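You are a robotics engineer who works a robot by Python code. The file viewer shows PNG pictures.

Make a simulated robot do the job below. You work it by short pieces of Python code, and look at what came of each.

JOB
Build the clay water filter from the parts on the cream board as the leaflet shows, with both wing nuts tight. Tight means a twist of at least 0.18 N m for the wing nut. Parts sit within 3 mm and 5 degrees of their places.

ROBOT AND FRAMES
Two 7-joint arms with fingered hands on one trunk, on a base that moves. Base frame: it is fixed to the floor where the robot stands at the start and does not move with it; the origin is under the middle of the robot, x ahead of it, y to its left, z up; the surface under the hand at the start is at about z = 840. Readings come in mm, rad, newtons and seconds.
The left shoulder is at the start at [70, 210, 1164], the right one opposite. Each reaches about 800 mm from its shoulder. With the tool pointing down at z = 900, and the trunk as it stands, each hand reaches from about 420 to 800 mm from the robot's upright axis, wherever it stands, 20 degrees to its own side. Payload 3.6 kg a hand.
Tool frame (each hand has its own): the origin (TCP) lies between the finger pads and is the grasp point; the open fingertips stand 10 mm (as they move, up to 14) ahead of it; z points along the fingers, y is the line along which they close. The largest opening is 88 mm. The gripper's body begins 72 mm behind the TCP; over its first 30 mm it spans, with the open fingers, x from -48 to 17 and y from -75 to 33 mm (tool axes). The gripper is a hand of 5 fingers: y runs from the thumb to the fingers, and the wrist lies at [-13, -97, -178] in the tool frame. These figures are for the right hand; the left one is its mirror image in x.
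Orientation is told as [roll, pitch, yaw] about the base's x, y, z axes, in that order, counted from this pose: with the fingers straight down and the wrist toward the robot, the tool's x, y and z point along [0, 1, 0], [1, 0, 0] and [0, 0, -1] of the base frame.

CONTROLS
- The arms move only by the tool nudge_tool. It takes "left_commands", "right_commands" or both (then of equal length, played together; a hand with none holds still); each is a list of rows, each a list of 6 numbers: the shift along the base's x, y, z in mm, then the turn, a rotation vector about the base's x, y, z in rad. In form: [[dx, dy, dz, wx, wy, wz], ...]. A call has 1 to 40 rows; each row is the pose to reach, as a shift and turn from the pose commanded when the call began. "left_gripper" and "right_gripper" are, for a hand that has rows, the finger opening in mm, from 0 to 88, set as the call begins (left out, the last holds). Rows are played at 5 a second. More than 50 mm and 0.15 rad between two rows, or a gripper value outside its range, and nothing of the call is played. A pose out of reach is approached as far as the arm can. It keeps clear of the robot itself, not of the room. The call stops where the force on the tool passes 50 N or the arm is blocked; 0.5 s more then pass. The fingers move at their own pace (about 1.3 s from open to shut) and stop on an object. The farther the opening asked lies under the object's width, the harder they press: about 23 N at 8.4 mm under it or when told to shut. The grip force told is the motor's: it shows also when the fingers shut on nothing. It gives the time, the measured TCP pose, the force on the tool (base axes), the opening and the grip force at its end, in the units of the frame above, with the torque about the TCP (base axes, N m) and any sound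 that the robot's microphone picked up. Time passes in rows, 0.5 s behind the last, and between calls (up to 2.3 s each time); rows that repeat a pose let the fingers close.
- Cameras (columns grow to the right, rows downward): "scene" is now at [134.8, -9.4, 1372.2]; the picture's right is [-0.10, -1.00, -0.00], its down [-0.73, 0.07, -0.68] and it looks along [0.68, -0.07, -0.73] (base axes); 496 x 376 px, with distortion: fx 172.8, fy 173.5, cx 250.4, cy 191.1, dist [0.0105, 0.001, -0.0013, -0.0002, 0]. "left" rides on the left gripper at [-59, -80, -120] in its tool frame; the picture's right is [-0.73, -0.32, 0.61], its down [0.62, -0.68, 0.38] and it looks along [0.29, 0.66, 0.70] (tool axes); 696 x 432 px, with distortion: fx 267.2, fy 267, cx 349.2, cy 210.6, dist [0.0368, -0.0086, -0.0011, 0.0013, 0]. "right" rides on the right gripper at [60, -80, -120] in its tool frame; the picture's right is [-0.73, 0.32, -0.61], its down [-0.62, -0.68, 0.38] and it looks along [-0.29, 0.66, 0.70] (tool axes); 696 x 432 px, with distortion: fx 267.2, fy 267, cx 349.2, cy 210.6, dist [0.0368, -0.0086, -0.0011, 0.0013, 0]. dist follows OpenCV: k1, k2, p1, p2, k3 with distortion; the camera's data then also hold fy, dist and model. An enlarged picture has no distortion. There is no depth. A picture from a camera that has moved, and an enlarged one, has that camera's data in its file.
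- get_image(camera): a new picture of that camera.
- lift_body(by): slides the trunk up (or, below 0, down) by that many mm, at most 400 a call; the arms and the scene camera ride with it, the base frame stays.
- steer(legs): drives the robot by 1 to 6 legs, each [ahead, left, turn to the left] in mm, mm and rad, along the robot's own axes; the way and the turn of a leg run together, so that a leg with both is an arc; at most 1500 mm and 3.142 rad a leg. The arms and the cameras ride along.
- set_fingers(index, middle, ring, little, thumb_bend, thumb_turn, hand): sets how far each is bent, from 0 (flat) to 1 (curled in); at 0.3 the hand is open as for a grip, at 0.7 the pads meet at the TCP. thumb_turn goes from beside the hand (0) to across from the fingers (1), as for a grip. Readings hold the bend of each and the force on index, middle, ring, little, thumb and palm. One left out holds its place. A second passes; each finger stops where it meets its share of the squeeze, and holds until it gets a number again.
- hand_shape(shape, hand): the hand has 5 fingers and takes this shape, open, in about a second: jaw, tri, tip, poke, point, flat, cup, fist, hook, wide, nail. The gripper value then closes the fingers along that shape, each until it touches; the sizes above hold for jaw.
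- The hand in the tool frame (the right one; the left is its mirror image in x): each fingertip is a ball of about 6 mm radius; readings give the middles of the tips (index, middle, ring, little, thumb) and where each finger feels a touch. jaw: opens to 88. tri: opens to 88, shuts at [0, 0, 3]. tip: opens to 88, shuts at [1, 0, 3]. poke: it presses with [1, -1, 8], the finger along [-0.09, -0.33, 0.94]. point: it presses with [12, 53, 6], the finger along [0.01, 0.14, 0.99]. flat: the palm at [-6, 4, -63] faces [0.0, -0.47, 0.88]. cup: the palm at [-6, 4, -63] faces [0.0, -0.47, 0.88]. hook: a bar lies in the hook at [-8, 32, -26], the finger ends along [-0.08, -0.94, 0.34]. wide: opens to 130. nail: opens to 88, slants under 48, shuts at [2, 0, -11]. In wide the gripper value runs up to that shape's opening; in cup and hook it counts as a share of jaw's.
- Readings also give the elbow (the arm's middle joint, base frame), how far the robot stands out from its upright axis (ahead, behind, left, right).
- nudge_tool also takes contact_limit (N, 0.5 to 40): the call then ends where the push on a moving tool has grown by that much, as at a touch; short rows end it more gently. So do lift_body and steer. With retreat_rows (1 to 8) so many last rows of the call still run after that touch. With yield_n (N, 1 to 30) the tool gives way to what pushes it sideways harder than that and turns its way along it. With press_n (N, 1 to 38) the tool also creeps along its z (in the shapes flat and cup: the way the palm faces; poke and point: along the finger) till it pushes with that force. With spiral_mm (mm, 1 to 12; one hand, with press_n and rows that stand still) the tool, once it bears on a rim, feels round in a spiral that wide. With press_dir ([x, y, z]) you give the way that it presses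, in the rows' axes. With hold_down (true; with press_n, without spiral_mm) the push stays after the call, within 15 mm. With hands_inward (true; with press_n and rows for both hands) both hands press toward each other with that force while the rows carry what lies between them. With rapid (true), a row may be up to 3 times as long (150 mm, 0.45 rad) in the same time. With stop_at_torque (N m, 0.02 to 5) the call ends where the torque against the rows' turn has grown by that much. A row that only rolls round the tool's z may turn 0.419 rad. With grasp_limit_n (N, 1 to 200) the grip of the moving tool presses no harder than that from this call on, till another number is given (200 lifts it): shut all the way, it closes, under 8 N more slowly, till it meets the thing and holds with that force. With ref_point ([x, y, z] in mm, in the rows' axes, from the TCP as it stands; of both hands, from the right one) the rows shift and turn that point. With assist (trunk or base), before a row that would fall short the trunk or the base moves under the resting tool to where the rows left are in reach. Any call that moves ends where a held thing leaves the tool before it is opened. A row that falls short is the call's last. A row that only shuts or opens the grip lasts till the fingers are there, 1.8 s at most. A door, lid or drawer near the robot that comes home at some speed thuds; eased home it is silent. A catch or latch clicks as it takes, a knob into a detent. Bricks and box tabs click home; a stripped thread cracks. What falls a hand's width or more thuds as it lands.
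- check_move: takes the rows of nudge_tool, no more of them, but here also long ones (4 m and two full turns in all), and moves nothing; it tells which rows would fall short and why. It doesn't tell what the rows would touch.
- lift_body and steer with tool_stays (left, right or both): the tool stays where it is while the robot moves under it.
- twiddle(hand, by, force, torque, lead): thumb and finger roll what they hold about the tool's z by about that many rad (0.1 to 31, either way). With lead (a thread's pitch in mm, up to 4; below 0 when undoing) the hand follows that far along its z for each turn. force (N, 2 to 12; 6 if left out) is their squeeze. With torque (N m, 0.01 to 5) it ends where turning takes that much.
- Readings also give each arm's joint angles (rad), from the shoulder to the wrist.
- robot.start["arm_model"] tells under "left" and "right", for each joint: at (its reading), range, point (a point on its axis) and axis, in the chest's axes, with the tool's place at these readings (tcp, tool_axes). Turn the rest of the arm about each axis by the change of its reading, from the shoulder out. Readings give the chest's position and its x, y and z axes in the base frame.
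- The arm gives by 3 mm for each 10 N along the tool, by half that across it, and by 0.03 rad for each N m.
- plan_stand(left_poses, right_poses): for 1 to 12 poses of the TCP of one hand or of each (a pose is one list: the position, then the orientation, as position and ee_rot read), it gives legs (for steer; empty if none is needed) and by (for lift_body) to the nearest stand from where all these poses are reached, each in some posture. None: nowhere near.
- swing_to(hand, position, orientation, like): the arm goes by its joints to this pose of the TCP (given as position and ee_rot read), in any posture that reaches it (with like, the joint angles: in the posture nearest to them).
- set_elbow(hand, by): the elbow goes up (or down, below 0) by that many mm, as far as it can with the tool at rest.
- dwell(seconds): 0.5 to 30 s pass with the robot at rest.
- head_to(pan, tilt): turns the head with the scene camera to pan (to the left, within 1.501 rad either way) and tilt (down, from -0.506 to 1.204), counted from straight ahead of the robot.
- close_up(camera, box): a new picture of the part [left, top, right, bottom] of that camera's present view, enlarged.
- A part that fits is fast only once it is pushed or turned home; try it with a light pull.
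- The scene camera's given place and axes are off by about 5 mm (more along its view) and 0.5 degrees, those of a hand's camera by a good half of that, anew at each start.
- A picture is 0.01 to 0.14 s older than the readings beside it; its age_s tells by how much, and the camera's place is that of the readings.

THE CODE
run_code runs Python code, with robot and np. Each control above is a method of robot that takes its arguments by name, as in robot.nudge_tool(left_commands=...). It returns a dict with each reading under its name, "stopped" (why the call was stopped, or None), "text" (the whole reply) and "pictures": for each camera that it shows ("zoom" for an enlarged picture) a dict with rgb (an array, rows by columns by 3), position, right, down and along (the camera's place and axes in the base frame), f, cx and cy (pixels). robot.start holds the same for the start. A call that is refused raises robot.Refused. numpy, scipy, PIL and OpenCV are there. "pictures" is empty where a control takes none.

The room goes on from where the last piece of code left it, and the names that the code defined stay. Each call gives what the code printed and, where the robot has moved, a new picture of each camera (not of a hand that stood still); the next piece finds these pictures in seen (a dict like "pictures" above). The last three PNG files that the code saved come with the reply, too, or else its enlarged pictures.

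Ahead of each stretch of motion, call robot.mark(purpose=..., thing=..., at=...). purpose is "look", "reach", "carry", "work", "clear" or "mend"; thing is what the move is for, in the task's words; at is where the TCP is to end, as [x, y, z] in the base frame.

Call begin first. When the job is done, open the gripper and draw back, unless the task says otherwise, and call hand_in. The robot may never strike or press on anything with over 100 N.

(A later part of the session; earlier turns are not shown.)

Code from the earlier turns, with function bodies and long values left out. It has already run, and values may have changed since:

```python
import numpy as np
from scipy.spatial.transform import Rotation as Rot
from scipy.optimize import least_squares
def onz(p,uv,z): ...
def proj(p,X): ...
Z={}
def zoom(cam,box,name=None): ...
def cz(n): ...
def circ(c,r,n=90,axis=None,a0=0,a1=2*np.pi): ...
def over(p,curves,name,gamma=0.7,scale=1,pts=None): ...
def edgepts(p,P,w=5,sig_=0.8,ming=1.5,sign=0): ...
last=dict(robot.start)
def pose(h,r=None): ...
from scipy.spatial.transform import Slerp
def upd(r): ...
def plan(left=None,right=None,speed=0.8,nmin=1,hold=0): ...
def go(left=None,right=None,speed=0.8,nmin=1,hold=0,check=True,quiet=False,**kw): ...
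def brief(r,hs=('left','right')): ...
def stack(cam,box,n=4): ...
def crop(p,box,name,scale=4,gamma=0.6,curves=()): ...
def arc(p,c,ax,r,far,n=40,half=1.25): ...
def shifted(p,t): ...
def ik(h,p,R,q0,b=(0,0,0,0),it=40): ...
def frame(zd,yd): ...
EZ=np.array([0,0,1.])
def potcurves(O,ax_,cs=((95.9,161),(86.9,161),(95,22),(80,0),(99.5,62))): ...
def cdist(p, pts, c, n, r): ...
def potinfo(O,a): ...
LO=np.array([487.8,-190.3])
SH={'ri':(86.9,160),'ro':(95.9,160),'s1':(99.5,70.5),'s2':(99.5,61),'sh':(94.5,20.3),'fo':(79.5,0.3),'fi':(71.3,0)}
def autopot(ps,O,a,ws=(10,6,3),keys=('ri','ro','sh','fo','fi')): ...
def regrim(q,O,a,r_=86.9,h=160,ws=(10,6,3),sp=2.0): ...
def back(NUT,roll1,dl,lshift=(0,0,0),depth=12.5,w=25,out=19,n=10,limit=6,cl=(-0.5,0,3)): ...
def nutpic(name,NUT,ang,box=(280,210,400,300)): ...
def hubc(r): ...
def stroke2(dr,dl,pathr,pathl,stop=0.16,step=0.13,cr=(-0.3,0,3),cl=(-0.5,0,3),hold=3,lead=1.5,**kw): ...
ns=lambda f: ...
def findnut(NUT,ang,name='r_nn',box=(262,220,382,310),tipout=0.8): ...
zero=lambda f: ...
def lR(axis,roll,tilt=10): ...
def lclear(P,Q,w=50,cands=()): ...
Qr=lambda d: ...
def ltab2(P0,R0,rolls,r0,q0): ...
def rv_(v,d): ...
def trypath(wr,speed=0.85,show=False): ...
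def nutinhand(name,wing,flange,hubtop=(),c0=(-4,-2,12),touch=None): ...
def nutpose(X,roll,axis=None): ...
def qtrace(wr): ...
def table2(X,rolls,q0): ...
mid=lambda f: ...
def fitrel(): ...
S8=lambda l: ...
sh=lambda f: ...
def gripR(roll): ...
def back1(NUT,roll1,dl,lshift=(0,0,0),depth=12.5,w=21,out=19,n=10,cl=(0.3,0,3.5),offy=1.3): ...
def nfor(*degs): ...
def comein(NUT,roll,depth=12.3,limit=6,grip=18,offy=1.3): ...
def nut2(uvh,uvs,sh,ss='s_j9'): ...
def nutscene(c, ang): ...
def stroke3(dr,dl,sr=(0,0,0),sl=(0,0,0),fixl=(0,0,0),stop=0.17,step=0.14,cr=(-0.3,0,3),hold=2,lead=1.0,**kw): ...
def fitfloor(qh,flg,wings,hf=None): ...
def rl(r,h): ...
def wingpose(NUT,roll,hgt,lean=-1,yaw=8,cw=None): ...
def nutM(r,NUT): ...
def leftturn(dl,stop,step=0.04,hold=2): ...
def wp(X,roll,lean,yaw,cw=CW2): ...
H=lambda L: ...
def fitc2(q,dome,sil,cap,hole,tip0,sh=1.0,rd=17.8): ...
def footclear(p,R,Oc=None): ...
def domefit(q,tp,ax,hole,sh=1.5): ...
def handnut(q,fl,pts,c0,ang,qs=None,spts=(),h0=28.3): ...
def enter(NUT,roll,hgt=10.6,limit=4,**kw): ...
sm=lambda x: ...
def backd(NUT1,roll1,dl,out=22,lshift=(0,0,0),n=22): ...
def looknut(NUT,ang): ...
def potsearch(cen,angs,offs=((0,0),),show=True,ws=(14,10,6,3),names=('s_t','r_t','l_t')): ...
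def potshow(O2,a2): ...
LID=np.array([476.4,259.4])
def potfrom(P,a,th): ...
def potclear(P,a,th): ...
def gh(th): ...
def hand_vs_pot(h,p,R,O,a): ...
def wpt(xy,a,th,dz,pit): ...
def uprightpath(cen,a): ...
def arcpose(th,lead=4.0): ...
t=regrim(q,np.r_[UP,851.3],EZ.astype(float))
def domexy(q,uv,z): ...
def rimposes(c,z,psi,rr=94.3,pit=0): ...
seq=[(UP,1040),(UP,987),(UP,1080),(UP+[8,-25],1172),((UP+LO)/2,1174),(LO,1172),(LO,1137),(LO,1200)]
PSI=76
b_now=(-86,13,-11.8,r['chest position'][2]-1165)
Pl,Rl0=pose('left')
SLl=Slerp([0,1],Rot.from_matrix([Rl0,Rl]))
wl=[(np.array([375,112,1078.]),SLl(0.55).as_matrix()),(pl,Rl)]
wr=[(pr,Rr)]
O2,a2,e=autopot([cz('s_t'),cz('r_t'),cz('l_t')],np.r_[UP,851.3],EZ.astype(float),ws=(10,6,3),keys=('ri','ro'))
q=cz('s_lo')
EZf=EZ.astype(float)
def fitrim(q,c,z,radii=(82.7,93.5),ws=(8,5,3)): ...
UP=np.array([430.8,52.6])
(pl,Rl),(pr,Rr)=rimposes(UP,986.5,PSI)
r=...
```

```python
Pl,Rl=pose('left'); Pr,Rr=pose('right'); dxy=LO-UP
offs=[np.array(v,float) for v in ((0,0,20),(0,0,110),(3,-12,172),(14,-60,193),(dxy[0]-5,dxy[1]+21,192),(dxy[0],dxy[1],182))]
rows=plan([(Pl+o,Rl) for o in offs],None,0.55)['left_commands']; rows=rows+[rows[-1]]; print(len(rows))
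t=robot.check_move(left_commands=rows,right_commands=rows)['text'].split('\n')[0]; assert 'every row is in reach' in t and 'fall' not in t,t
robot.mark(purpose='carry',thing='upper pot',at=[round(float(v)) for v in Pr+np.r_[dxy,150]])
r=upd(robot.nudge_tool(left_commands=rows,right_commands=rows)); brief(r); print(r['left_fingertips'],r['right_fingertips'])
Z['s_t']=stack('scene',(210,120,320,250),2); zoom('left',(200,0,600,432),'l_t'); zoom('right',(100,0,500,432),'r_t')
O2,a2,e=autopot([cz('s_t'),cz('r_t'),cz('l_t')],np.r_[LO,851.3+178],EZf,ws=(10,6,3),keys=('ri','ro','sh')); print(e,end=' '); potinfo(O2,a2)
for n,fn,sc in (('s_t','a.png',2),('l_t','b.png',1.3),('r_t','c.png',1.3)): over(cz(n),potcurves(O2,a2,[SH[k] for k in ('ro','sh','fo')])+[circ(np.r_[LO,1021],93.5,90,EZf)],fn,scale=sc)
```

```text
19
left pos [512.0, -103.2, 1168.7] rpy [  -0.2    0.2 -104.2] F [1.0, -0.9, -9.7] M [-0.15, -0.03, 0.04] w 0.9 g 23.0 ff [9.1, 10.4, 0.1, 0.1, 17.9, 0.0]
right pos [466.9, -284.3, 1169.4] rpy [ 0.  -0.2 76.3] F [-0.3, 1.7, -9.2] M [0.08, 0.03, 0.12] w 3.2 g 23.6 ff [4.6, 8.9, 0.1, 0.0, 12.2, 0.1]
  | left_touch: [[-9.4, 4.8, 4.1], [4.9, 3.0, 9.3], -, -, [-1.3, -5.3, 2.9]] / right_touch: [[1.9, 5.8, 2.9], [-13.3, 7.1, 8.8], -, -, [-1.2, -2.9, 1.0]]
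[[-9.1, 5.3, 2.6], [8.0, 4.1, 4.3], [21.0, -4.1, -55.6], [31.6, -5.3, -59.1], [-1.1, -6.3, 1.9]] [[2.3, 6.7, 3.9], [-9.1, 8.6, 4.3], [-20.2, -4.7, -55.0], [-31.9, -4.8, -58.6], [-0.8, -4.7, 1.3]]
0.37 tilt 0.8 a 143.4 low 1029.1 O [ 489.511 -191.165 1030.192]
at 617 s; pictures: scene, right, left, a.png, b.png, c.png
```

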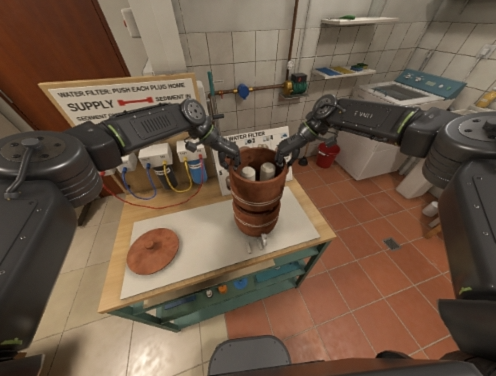

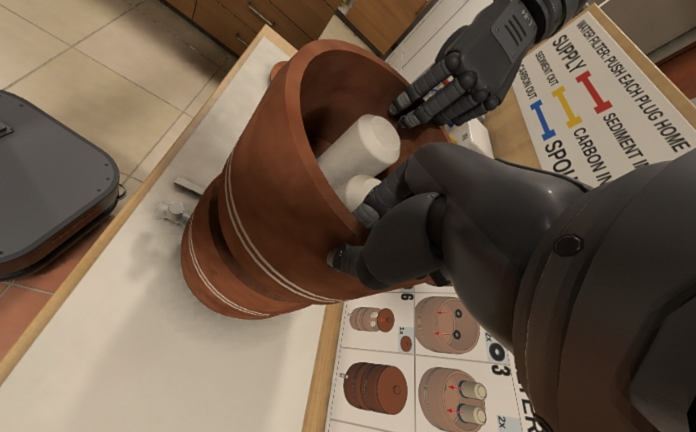

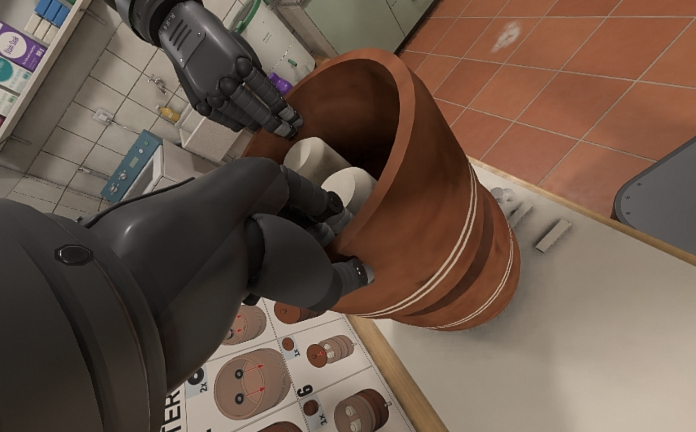

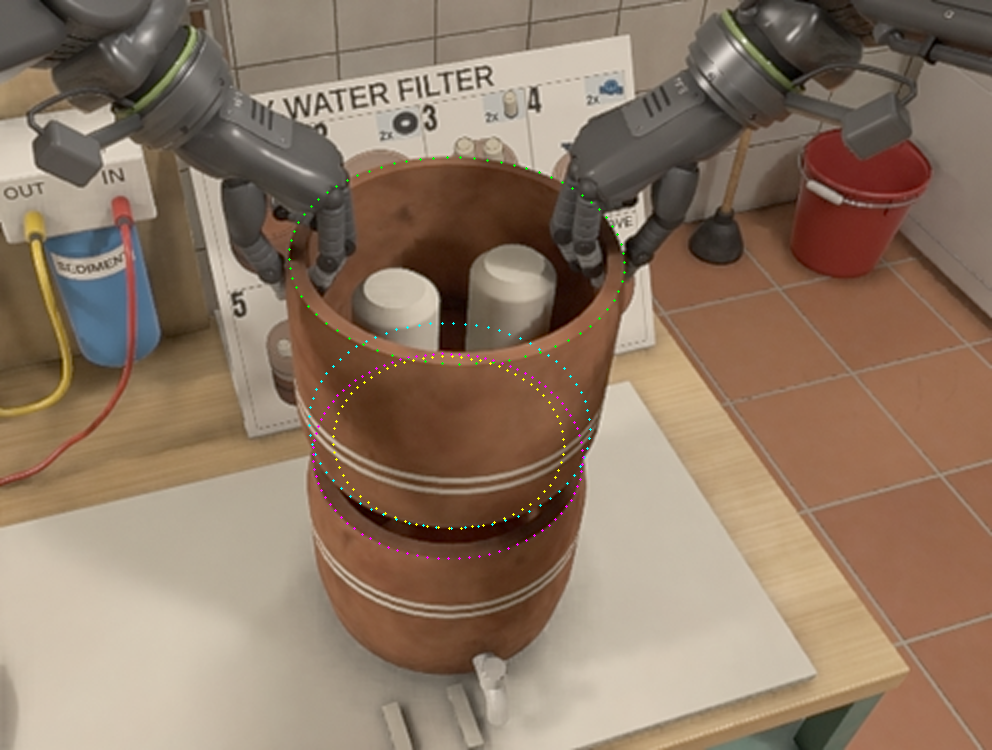

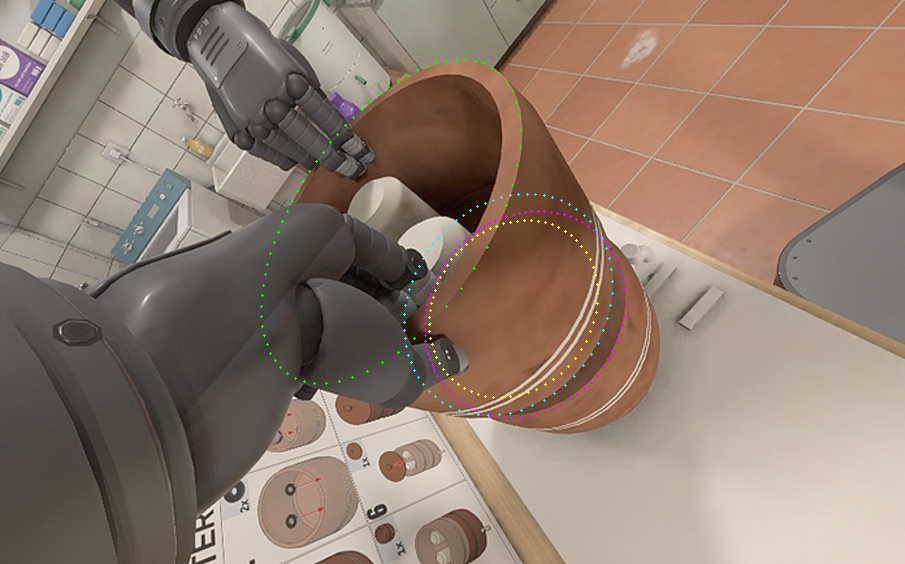

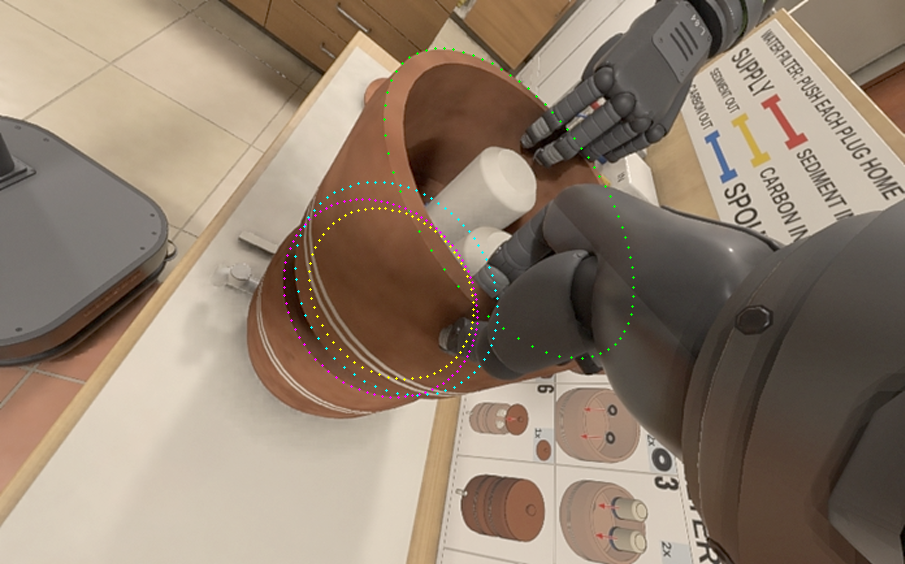

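```python
Z['s_g']=stack('scene',(222,185,292,240),4); Z['l_g']=stack('left',(340,170,540,340),3); Z['r_g']=stack('right',(170,160,370,330),3)
def arcfit(q,c,z,r_,half=1.1,ws=(5,3,2)):
    c=np.array(c,float)
    for w in ws:
        e_=edgepts(q,arc(q,np.r_[c,z],EZf,r_,False,50,half),w,ming=0.8)
        s_=least_squares(lambda x:cdist(q,e_,np.r_[x,z],EZf,r_)/0.3,c,loss='cauchy'); c=s_.x
    return c,np.median(abs(s_.fun)).round(2),len(e_)
for n,fn in (('s_g','a.png'),('l_g','b.png'),('r_g','c.png')):
    q=cz(n); cs=O2+20.3*a2
    lo_=arcfit(q,LO,1021.0,93.5); up_=arcfit(q,cs[:2],cs[2],94.5); print(n,'lower',lo_,'upper shoulder',up_,'offset',(up_[0]-lo_[0]).round(1))
    crop(q,(0,0,q['rgb'].shape[1],q['rgb'].shape[0]),fn,scale=2,gamma=0.6,curves=[circ(np.r_[lo_[0],1021],93.5,70,EZf),circ(np.r_[up_[0],cs[2]],94.5,70,EZf),circ(np.r_[lo_[0],1021],82.7,70,EZf)])
P1,P2=pose('left')[0],pose('right')[0]; print((P1+P2)/2,np.linalg.norm(P1-P2))
```

```text
s_g lower (array([ 487.464, -190.048]), np.float64(0.39), 50) upper shoulder (array([ 490.364, -191.917]), np.float64(0.47), 46) offset [ 2.9 -1.9]
l_g lower (array([ 486.055, -191.153]), np.float64(0.25), 46) upper shoulder (array([ 489.203, -191.928]), np.float64(0.47), 36) offset [ 3.1 -0.8]
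r_g lower (array([ 487.156, -190.052]), np.float64(0.36), 46) upper shoulder (array([ 490.268, -192.319]), np.float64(0.32), 40) offset [ 3.1 -2.3]
[ 489.45 -193.75 1169.05] 186.632553430531
at 617 s; pictures: a.png, b.png, c.png
```

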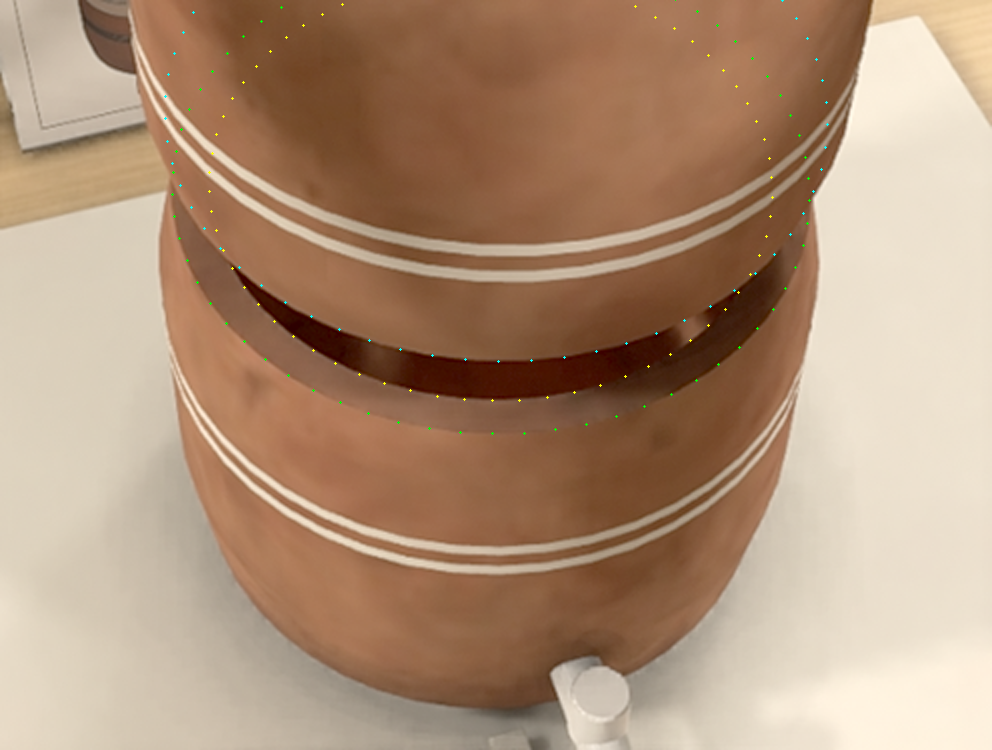

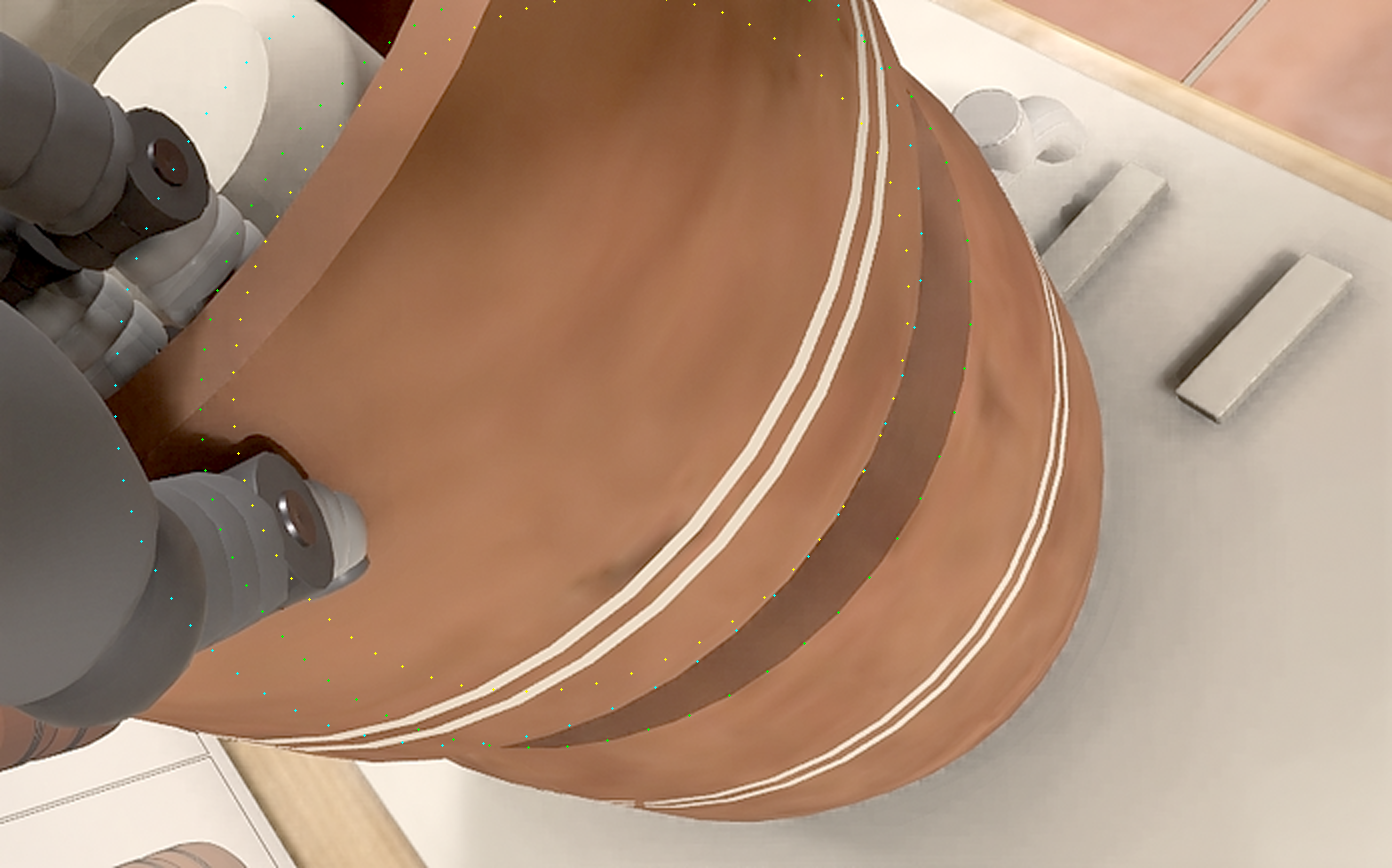

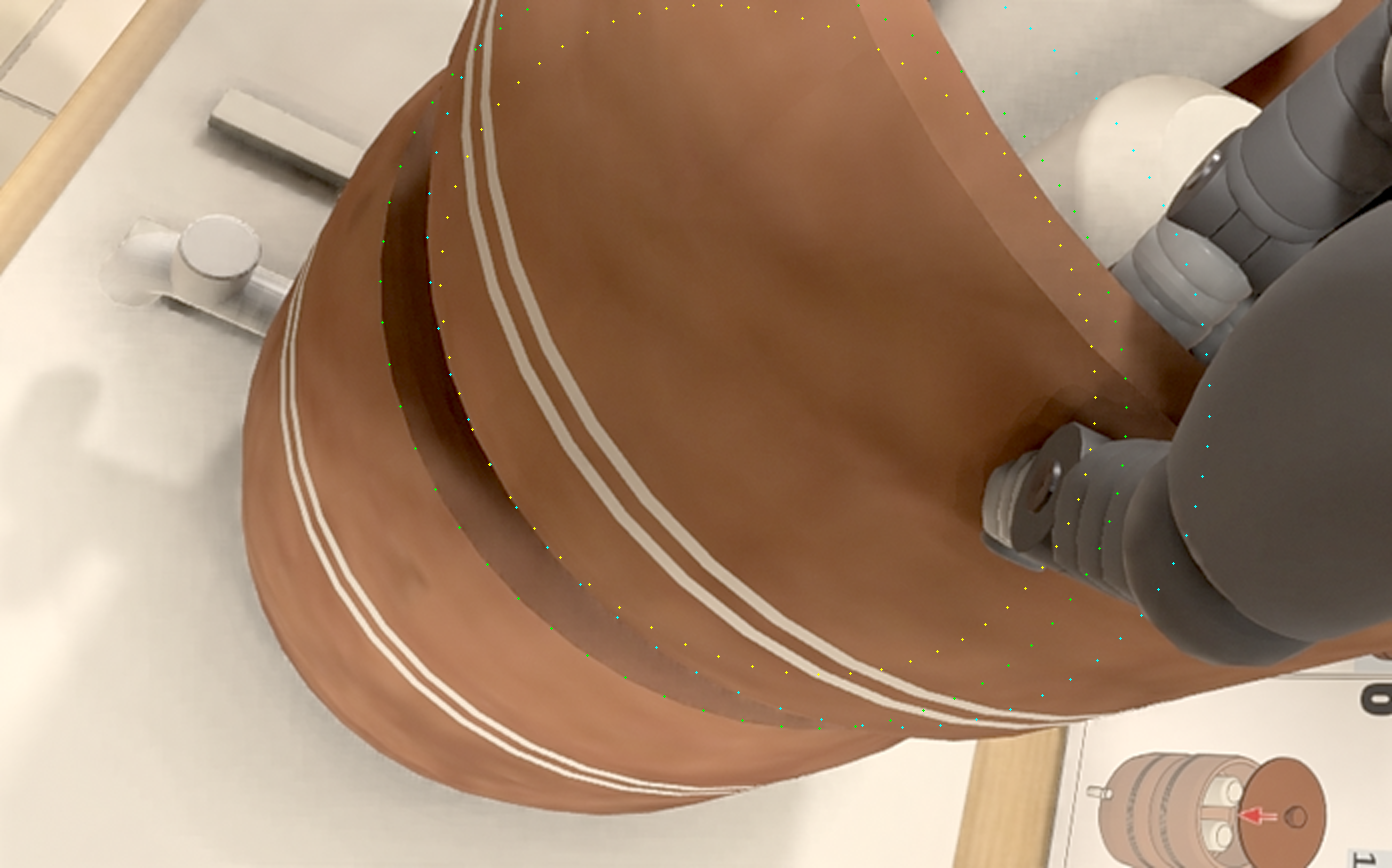

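```python
rows=[[-1.3,1.0,-1,0,0,0],[-2.5,2.0,-3,0,0,0]]+[[-2.5,2.0,-z_,0,0,0] for z_ in (6,9,12,16,20,24,27,29,31,33,35)]
robot.mark(purpose='carry',thing='upper pot',at=[round(float(v)) for v in pose('right')[0]+[-2.5,2,-30]])
r=upd(robot.nudge_tool(left_commands=rows,right_commands=rows,contact_limit=8)); brief(r)
Z['s_g']=stack('scene',(222,185,292,240),4); Z['l_g']=stack('left',(340,170,540,340),3); Z['r_g']=stack('right',(170,160,370,330),3)
Z['s_t']=stack('scene',(210,120,320,250),2); zoom('left',(200,0,600,432),'l_t'); zoom('right',(100,0,500,432),'r_t')
O2,a2,e=autopot([cz('s_t'),cz('r_t'),cz('l_t')],np.r_[LO,1001.],EZf,ws=(10,6,3),keys=('ri','ro')); print(e,end=' '); potinfo(O2,a2)
for n,fn in (('s_g','a.png'),('l_g','b.png'),('r_g','c.png')):
    q=cz(n); crop(q,(0,0,q['rgb'].shape[1],q['rgb'].shape[0]),fn,scale=2,gamma=0.6,curves=[circ(np.r_[LO,1021],93.5,50,EZf)])
```

```text
STOPPED: stopped in row 13 (right hand): the force on the tool changed by as much as was asked; the commanded pose now lies on the row's line, as far along as the tool got
left pos [508.4, -99.2, 1139.5] rpy [  -0.1    0.2 -104.2] F [0.4, 0.0, -5.1] M [-0.06, -0.01, -0.02] w 0.3 g 22.8 ff [5.9, 11.1, 0.0, 0.0, 16.9, 0.1]
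right pos [462.8, -281.7, 1142.5] rpy [-0.1 -0.1 76.3] F [1.0, 1.3, -4.0] M [0.04, 0.03, -0.01] w 3.0 g 23.1 ff [5.7, 4.1, 0.0, 0.0, 8.1, 0.0]
  | left_touch: [[-5.7, 3.9, 2.4], [3.1, 4.1, 10.5], -, -, [1.1, -4.7, 2.0]] / right_touch: [[2.1, 4.8, 1.6], [-10.9, 6.2, 9.2], -, -, [-0.8, -3.5, 0.7]]
0.42 tilt 0.3 a 42.5 low 999.9 O [ 487.285 -190.482 1000.218]
at 620 s; pictures: scene, right, left, a.png, b.png, c.png
```

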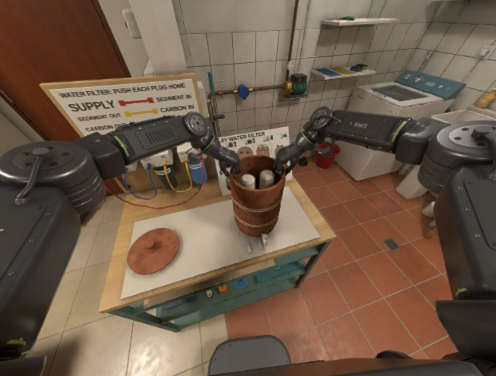

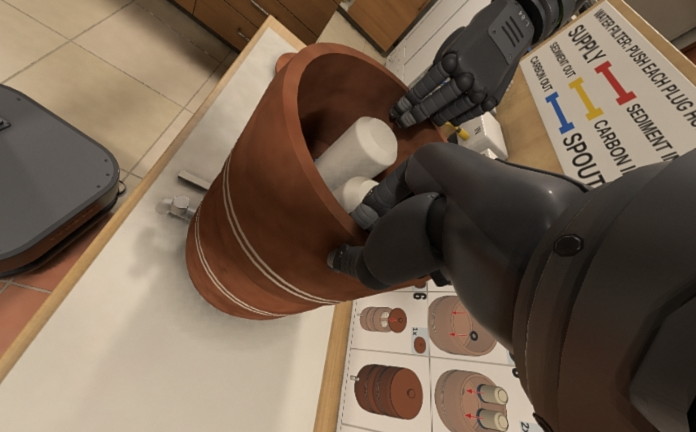

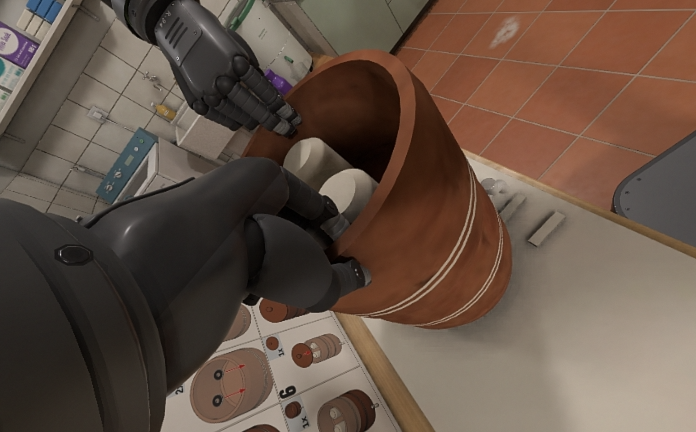

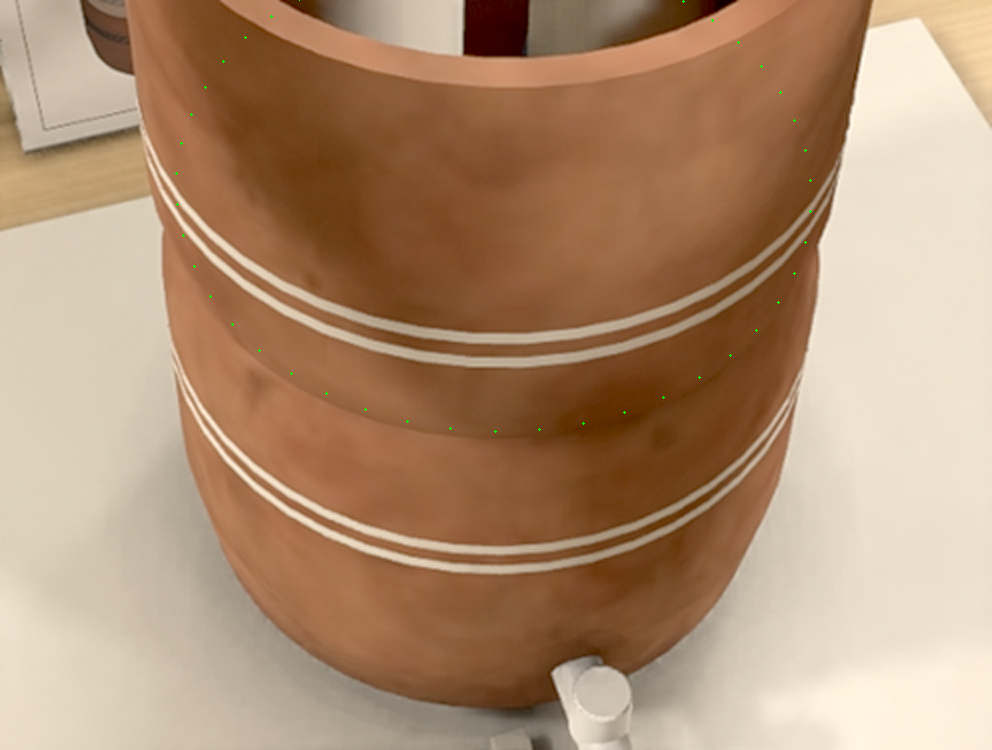

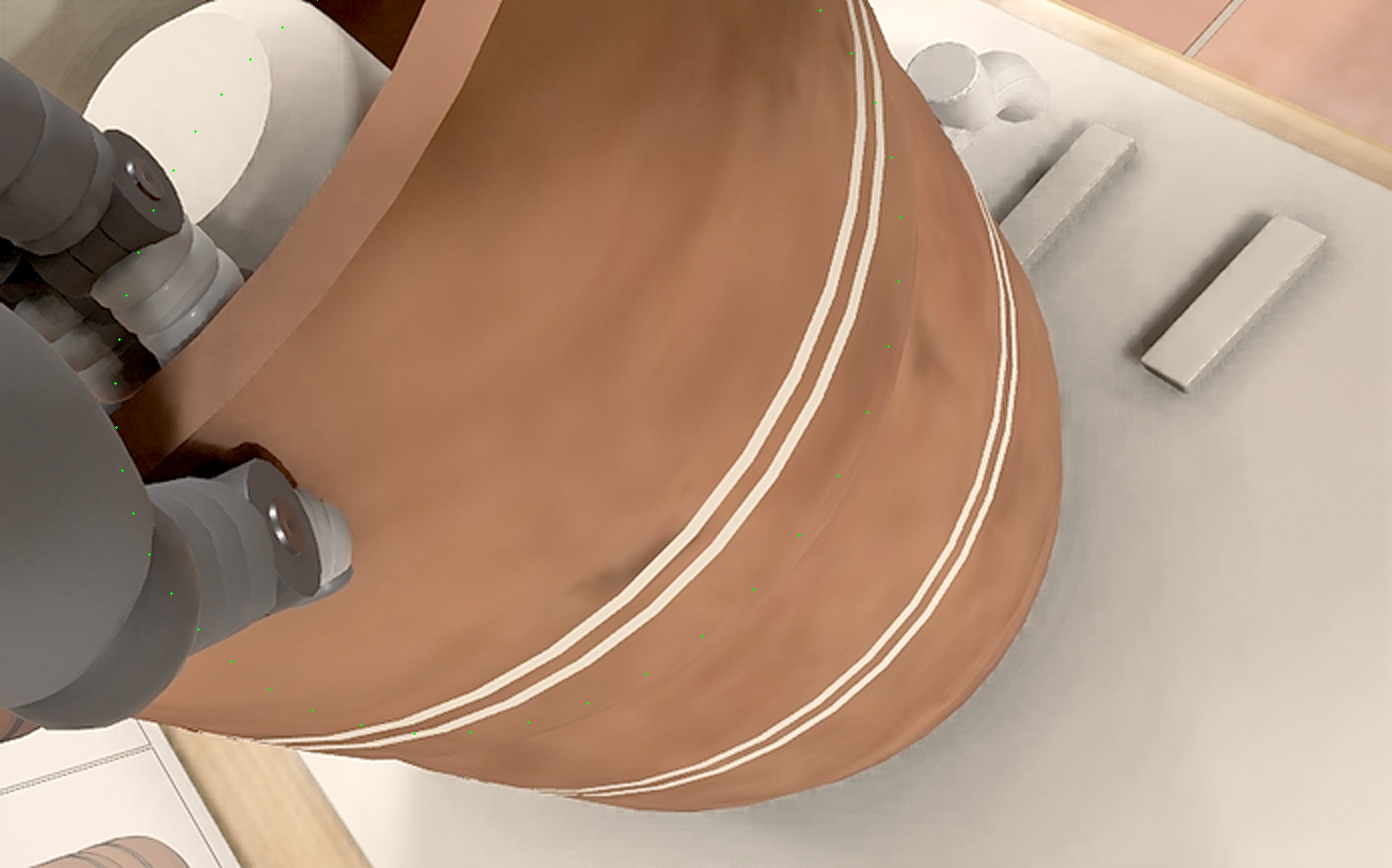

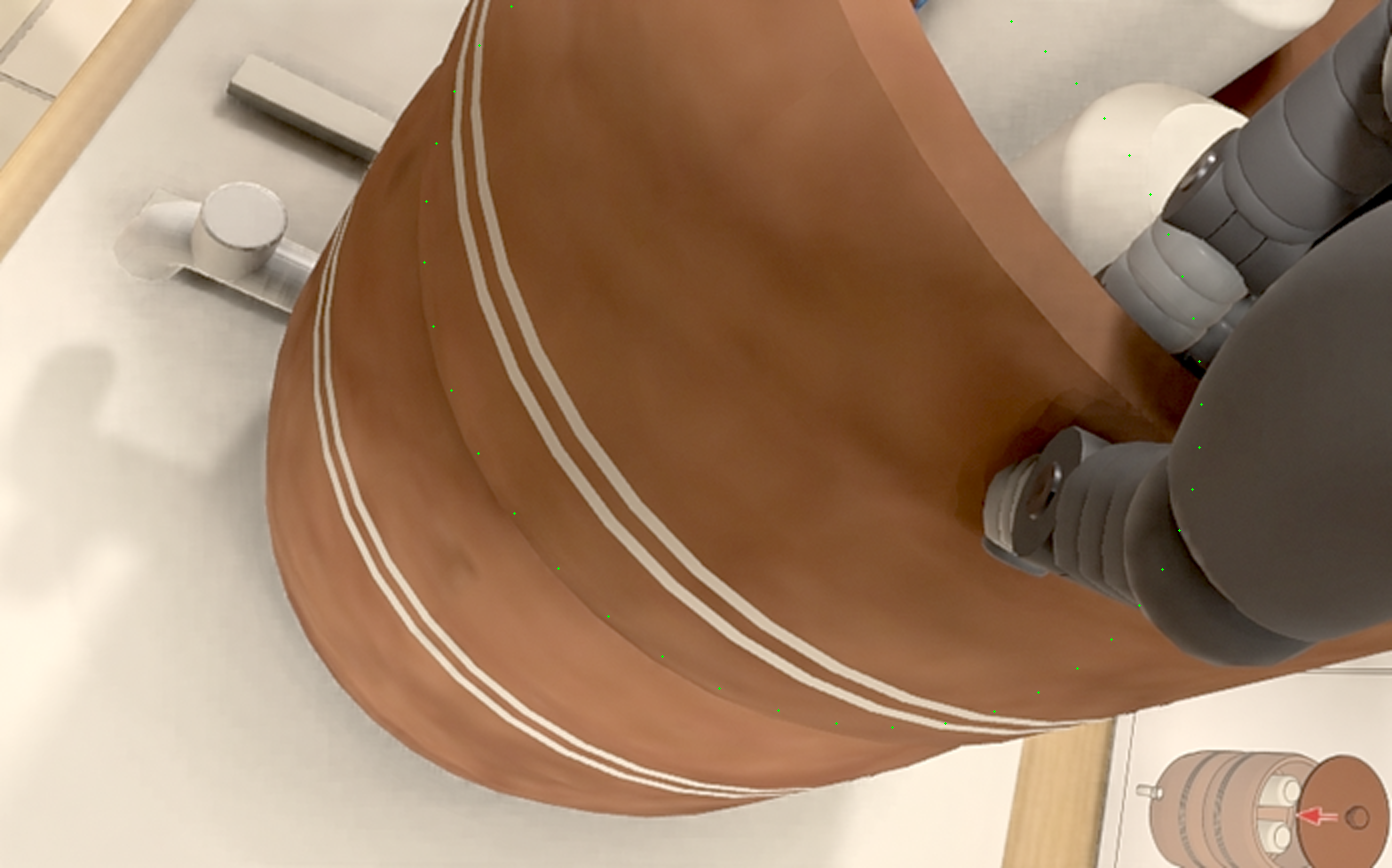

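```python
Z['s_c']=stack('scene',(228,150,288,196),4); q=cz('s_c'); zc=O2[2]+140.5
c1=domexy(q,proj(q,np.array([[487.3,-153,zc]]))[0],zc); c2=domexy(q,proj(q,np.array([[487.3,-227.5,zc]]))[0],zc); d=c1-c2
print(c1.round(1),c2.round(1),'mid',((c1+c2)/2)[:2].round(1),'sep',np.linalg.norm(d).round(1),'heading',np.degrees(np.arctan2(d[1],d[0])).round(1))
Z['s_l']=stack('scene',(115,220,195,282),4); ql=cz('s_l')
crop(ql,(0,0,ql['rgb'].shape[1],ql['rgb'].shape[0]),'a.png',scale=2,gamma=0.7,curves=[circ(np.r_[LID,866],99,70,EZf),circ(np.r_[LID,903],17,30,EZf)])
q2=stack('right',(325,285,520,432),3); crop(q2,(0,0,q2['rgb'].shape[1],q2['rgb'].shape[0]),'b.png',scale=2,gamma=0.8)
crop(q,(0,0,q['rgb'].shape[1],q['rgb'].shape[0]),'c.png',scale=2,gamma=0.7,curves=[circ(c1,17.8,30,EZf),circ(c2,17.8,30,EZf)])
```

```text
[ 486.3 -152.3 1140.7] [ 487.2 -227.3 1140.7] mid [ 486.7 -189.8] sep 75.0 heading 90.6
at 620 s; pictures: a.png, b.png, c.png
```

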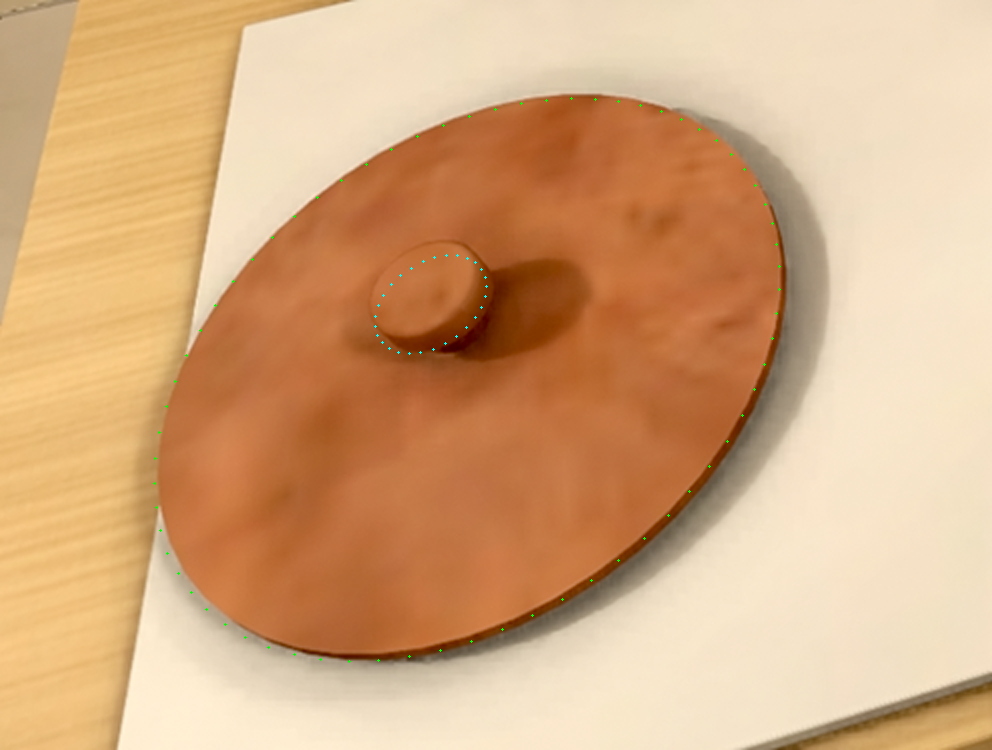

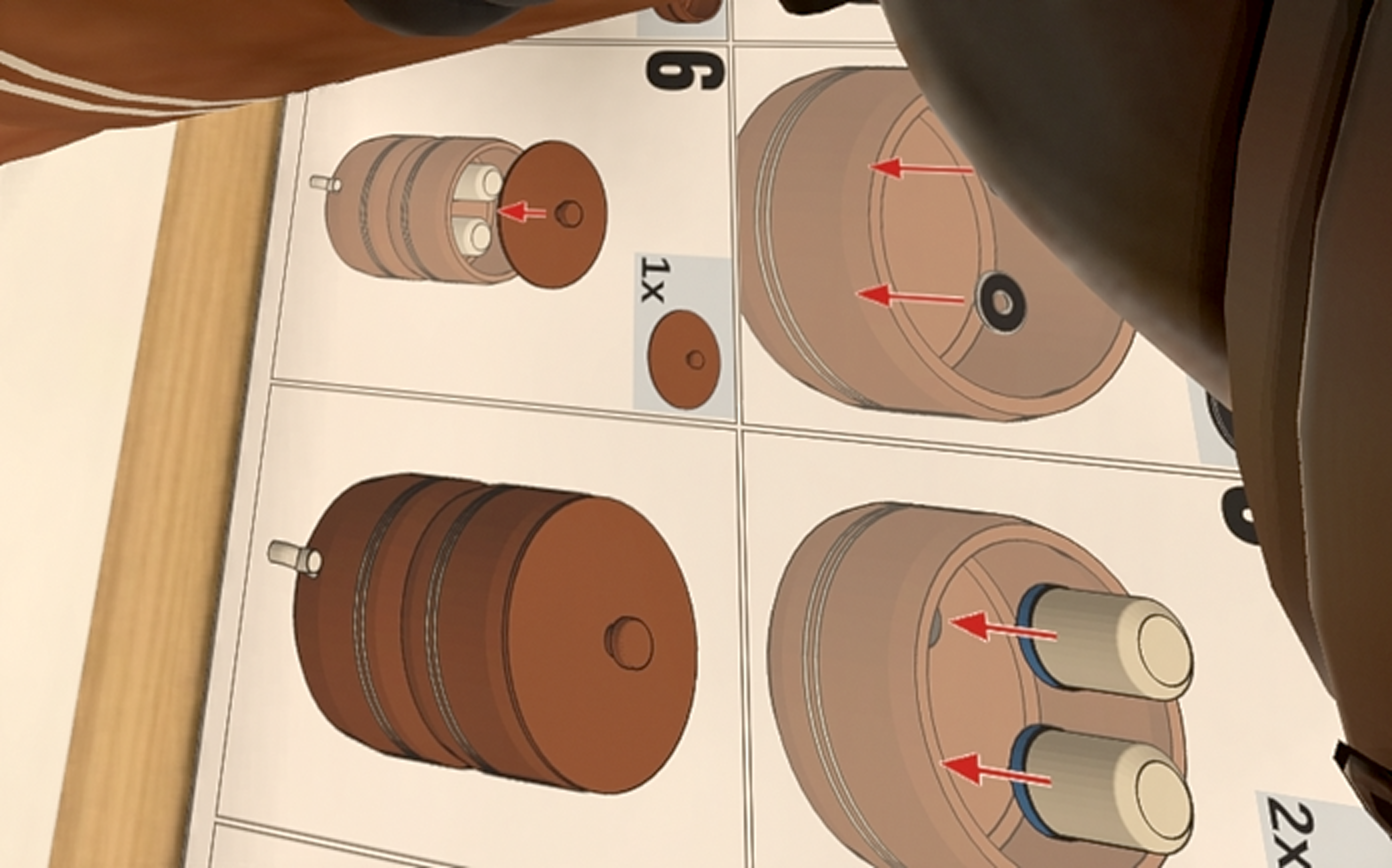

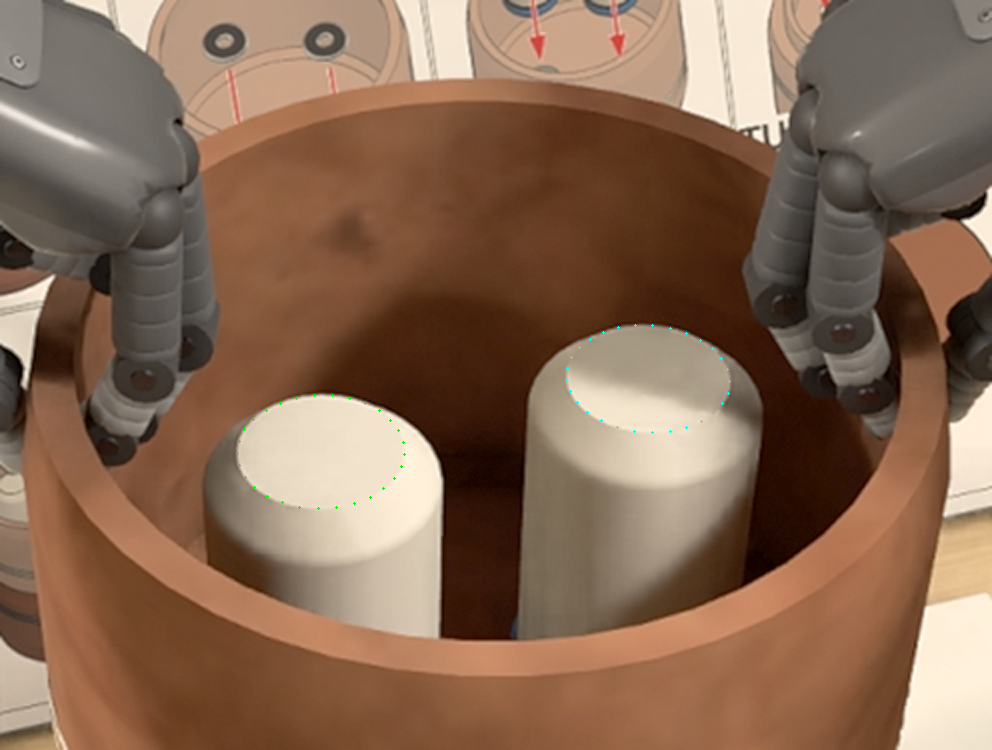

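```python
TOP=np.array([487.3,-190.4])
for hd in (-104,-80,-60,-45,-30):
    R=frame(-EZ,(np.cos(np.radians(hd)),np.sin(np.radians(hd)),0)); q_=np.array(last['left_joint angles']); o=[]
    for p in ((490,60,1150),(476,259,960),(476,259,897),(476,200,1100),(480,20,1235),(487,-190,1225),(487,-190,1195),(487,-190,1245)):
        q_,err,mg,j,Pj=ik('left',p,R,q_,b_now,it=60); o.append('%d/%.2f/%d'%(err,mg,j))
    print(hd,' '.join(o))
RL=frame(-EZ,(np.cos(np.radians(-65)),np.sin(np.radians(-65)),0))
Pl,Rl=pose('left'); Pr,Rr=pose('right')
wl=[(Pl+[0,0,38],Rl),(Pl+[-3,45,52],Rl),(np.array([488,130,1110.]),Slerp([0,1],Rot.from_matrix([Rl,RL]))(0.65).as_matrix()),(np.r_[LID,945],RL)]
PR2=np.array([420,-365,1200.]); RR2=frame(-EZ,(np.cos(np.radians(60)),np.sin(np.radians(60)),0))
wr=[(Pr+[0,0,38],Rr),(Pr+[-12,-30,55],Rr),(PR2,RR2)]
cl=plan(wl,None,0.85)['left_commands']; cr=plan(None,wr,0.5)['right_commands']; cr+=[cr[-1]]*(len(cl)-len(cr)); print(len(cl),len(cr),np.round(cl[:4],1)[:,:3])
print(robot.check_move(left_commands=cl,right_commands=cr)['text'].split('\n')[0])
```

```text
-104 0/0.33/5 0/0.29/5 0/0.27/5 0/0.26/5 0/0.26/5 0/0.20/5 0/0.25/5 0/0.16/5
-80 0/0.58/5 0/0.58/5 0/0.58/5 0/0.46/5 0/0.48/5 0/0.51/5 0/0.52/1 0/0.48/5
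-60 0/0.62/2 0/0.74/4 0/0.67/4 0/0.64/5 0/0.54/5 0/0.55/1 0/0.55/1 0/0.54/1
-45 0/0.61/2 0/0.67/2 0/0.77/2 0/0.64/3 0/0.52/5 0/0.52/1 0/0.53/1 0/0.52/1
-30 0/0.55/5 0/0.66/2 0/0.73/2 0/0.55/3 0/0.48/5 0/0.46/1 0/0.47/1 0/0.45/1
14 14 [[ 0.   0.  16.9]
 [-0.6  9.7 45.4]
 [-3.5 51.2 51.9]
 [-7.  92.6 44.5]]
every row is in reach
at 620 s; pictures: scene
```

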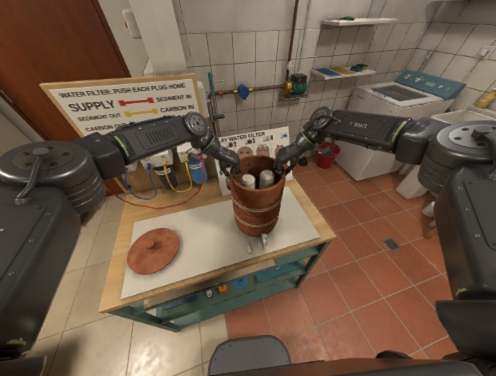

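```python
robot.mark(purpose='clear',thing='upper pot',at=[round(float(v)) for v in Pr+[0,0,45]])
rows=[[0,0,z_,0,0,0] for z_ in (-1,-1,0,8,24,44)]
r=upd(robot.nudge_tool(left_commands=rows,right_commands=rows,left_gripper=26,right_gripper=26)); brief(r)
Pl,Rl=pose('left'); Pr,Rr=pose('right')
wl=[(Pl+[-3,55,10],Rl),(np.array([488,130,1110.]),Slerp([0,1],Rot.from_matrix([Rl,RL]))(0.65).as_matrix()),(np.r_[LID,940],RL)]
wr=[(Pr+[-14,-32,10],Rr),(PR2,RR2)]
cl=plan(wl,None,0.85)['left_commands']; cr=plan(None,wr,0.5)['right_commands']; cr+=[cr[-1]]*(len(cl)-len(cr))
t=robot.check_move(left_commands=cl,right_commands=cr)['text'].split('\n')[0]; assert 'every row is in reach' in t and 'fall' not in t,t
robot.mark(purpose='reach',thing='lid',at=[476,259,897])
r=upd(robot.nudge_tool(left_commands=cl,right_commands=cr,left_gripper=56)); brief(r)
Z['l_k']=stack('left',(300,200,480,380),3); q=cz('l_k'); crop(q,(0,0,q['rgb'].shape[1],q['rgb'].shape[0]),'a.png',scale=2,gamma=0.7,curves=[circ(np.r_[LID,905],15,30,EZf),circ(np.r_[LID,899],18.5,30,EZf)])
Z['s_l']=stack('scene',(115,220,195,282),4); ql=cz('s_l')
crop(ql,(0,0,ql['rgb'].shape[1],ql['rgb'].shape[0]),'b.png',scale=2,gamma=0.7,curves=[circ(np.r_[LID,905],15,30,EZf),circ(np.r_[LID,899],18.5,30,EZf)])
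```

```text
left pos [508.5, -98.6, 1183.0] rpy [  -0.1    0.3 -104.2] F [0.2, 0.1, 0.6] M [-0.01, 0.0, 0.03] w 23.7 g 0.0 ff [0.0, 0.0, 0.1, 0.0, 0.1, 0.0]
right pos [461.6, -278.5, 1185.5] rpy [-0.2  0.  76.3] F [0.7, -0.9, 1.0] M [0.01, -0.03, 0.0] w 25.3 g 0.0 ff [0.0, 0.0, 0.0, 0.1, 0.0, 0.0]
left pos [475.8, 261.5, 940.2] rpy [  0.2  -0.2 -64.7] F [-0.2, -0.3, 0.3] M [-0.03, 0.01, 0.0] w 57.1 g 0.1 ff [0.0, 0.1, 0.1, 0.0, 0.1, 0.0]
right pos [421.8, -366.7, 1199.0] rpy [-0.1 -0.1 60. ] F [0.0, 0.1, 0.1] M [0.01, 0.0, -0.02] w 25.3 g 0.0 ff [0.0, 0.0, 0.0, 0.0, 0.0, 0.0]
at 628 s; pictures: scene, right, left, a.png, b.png
```

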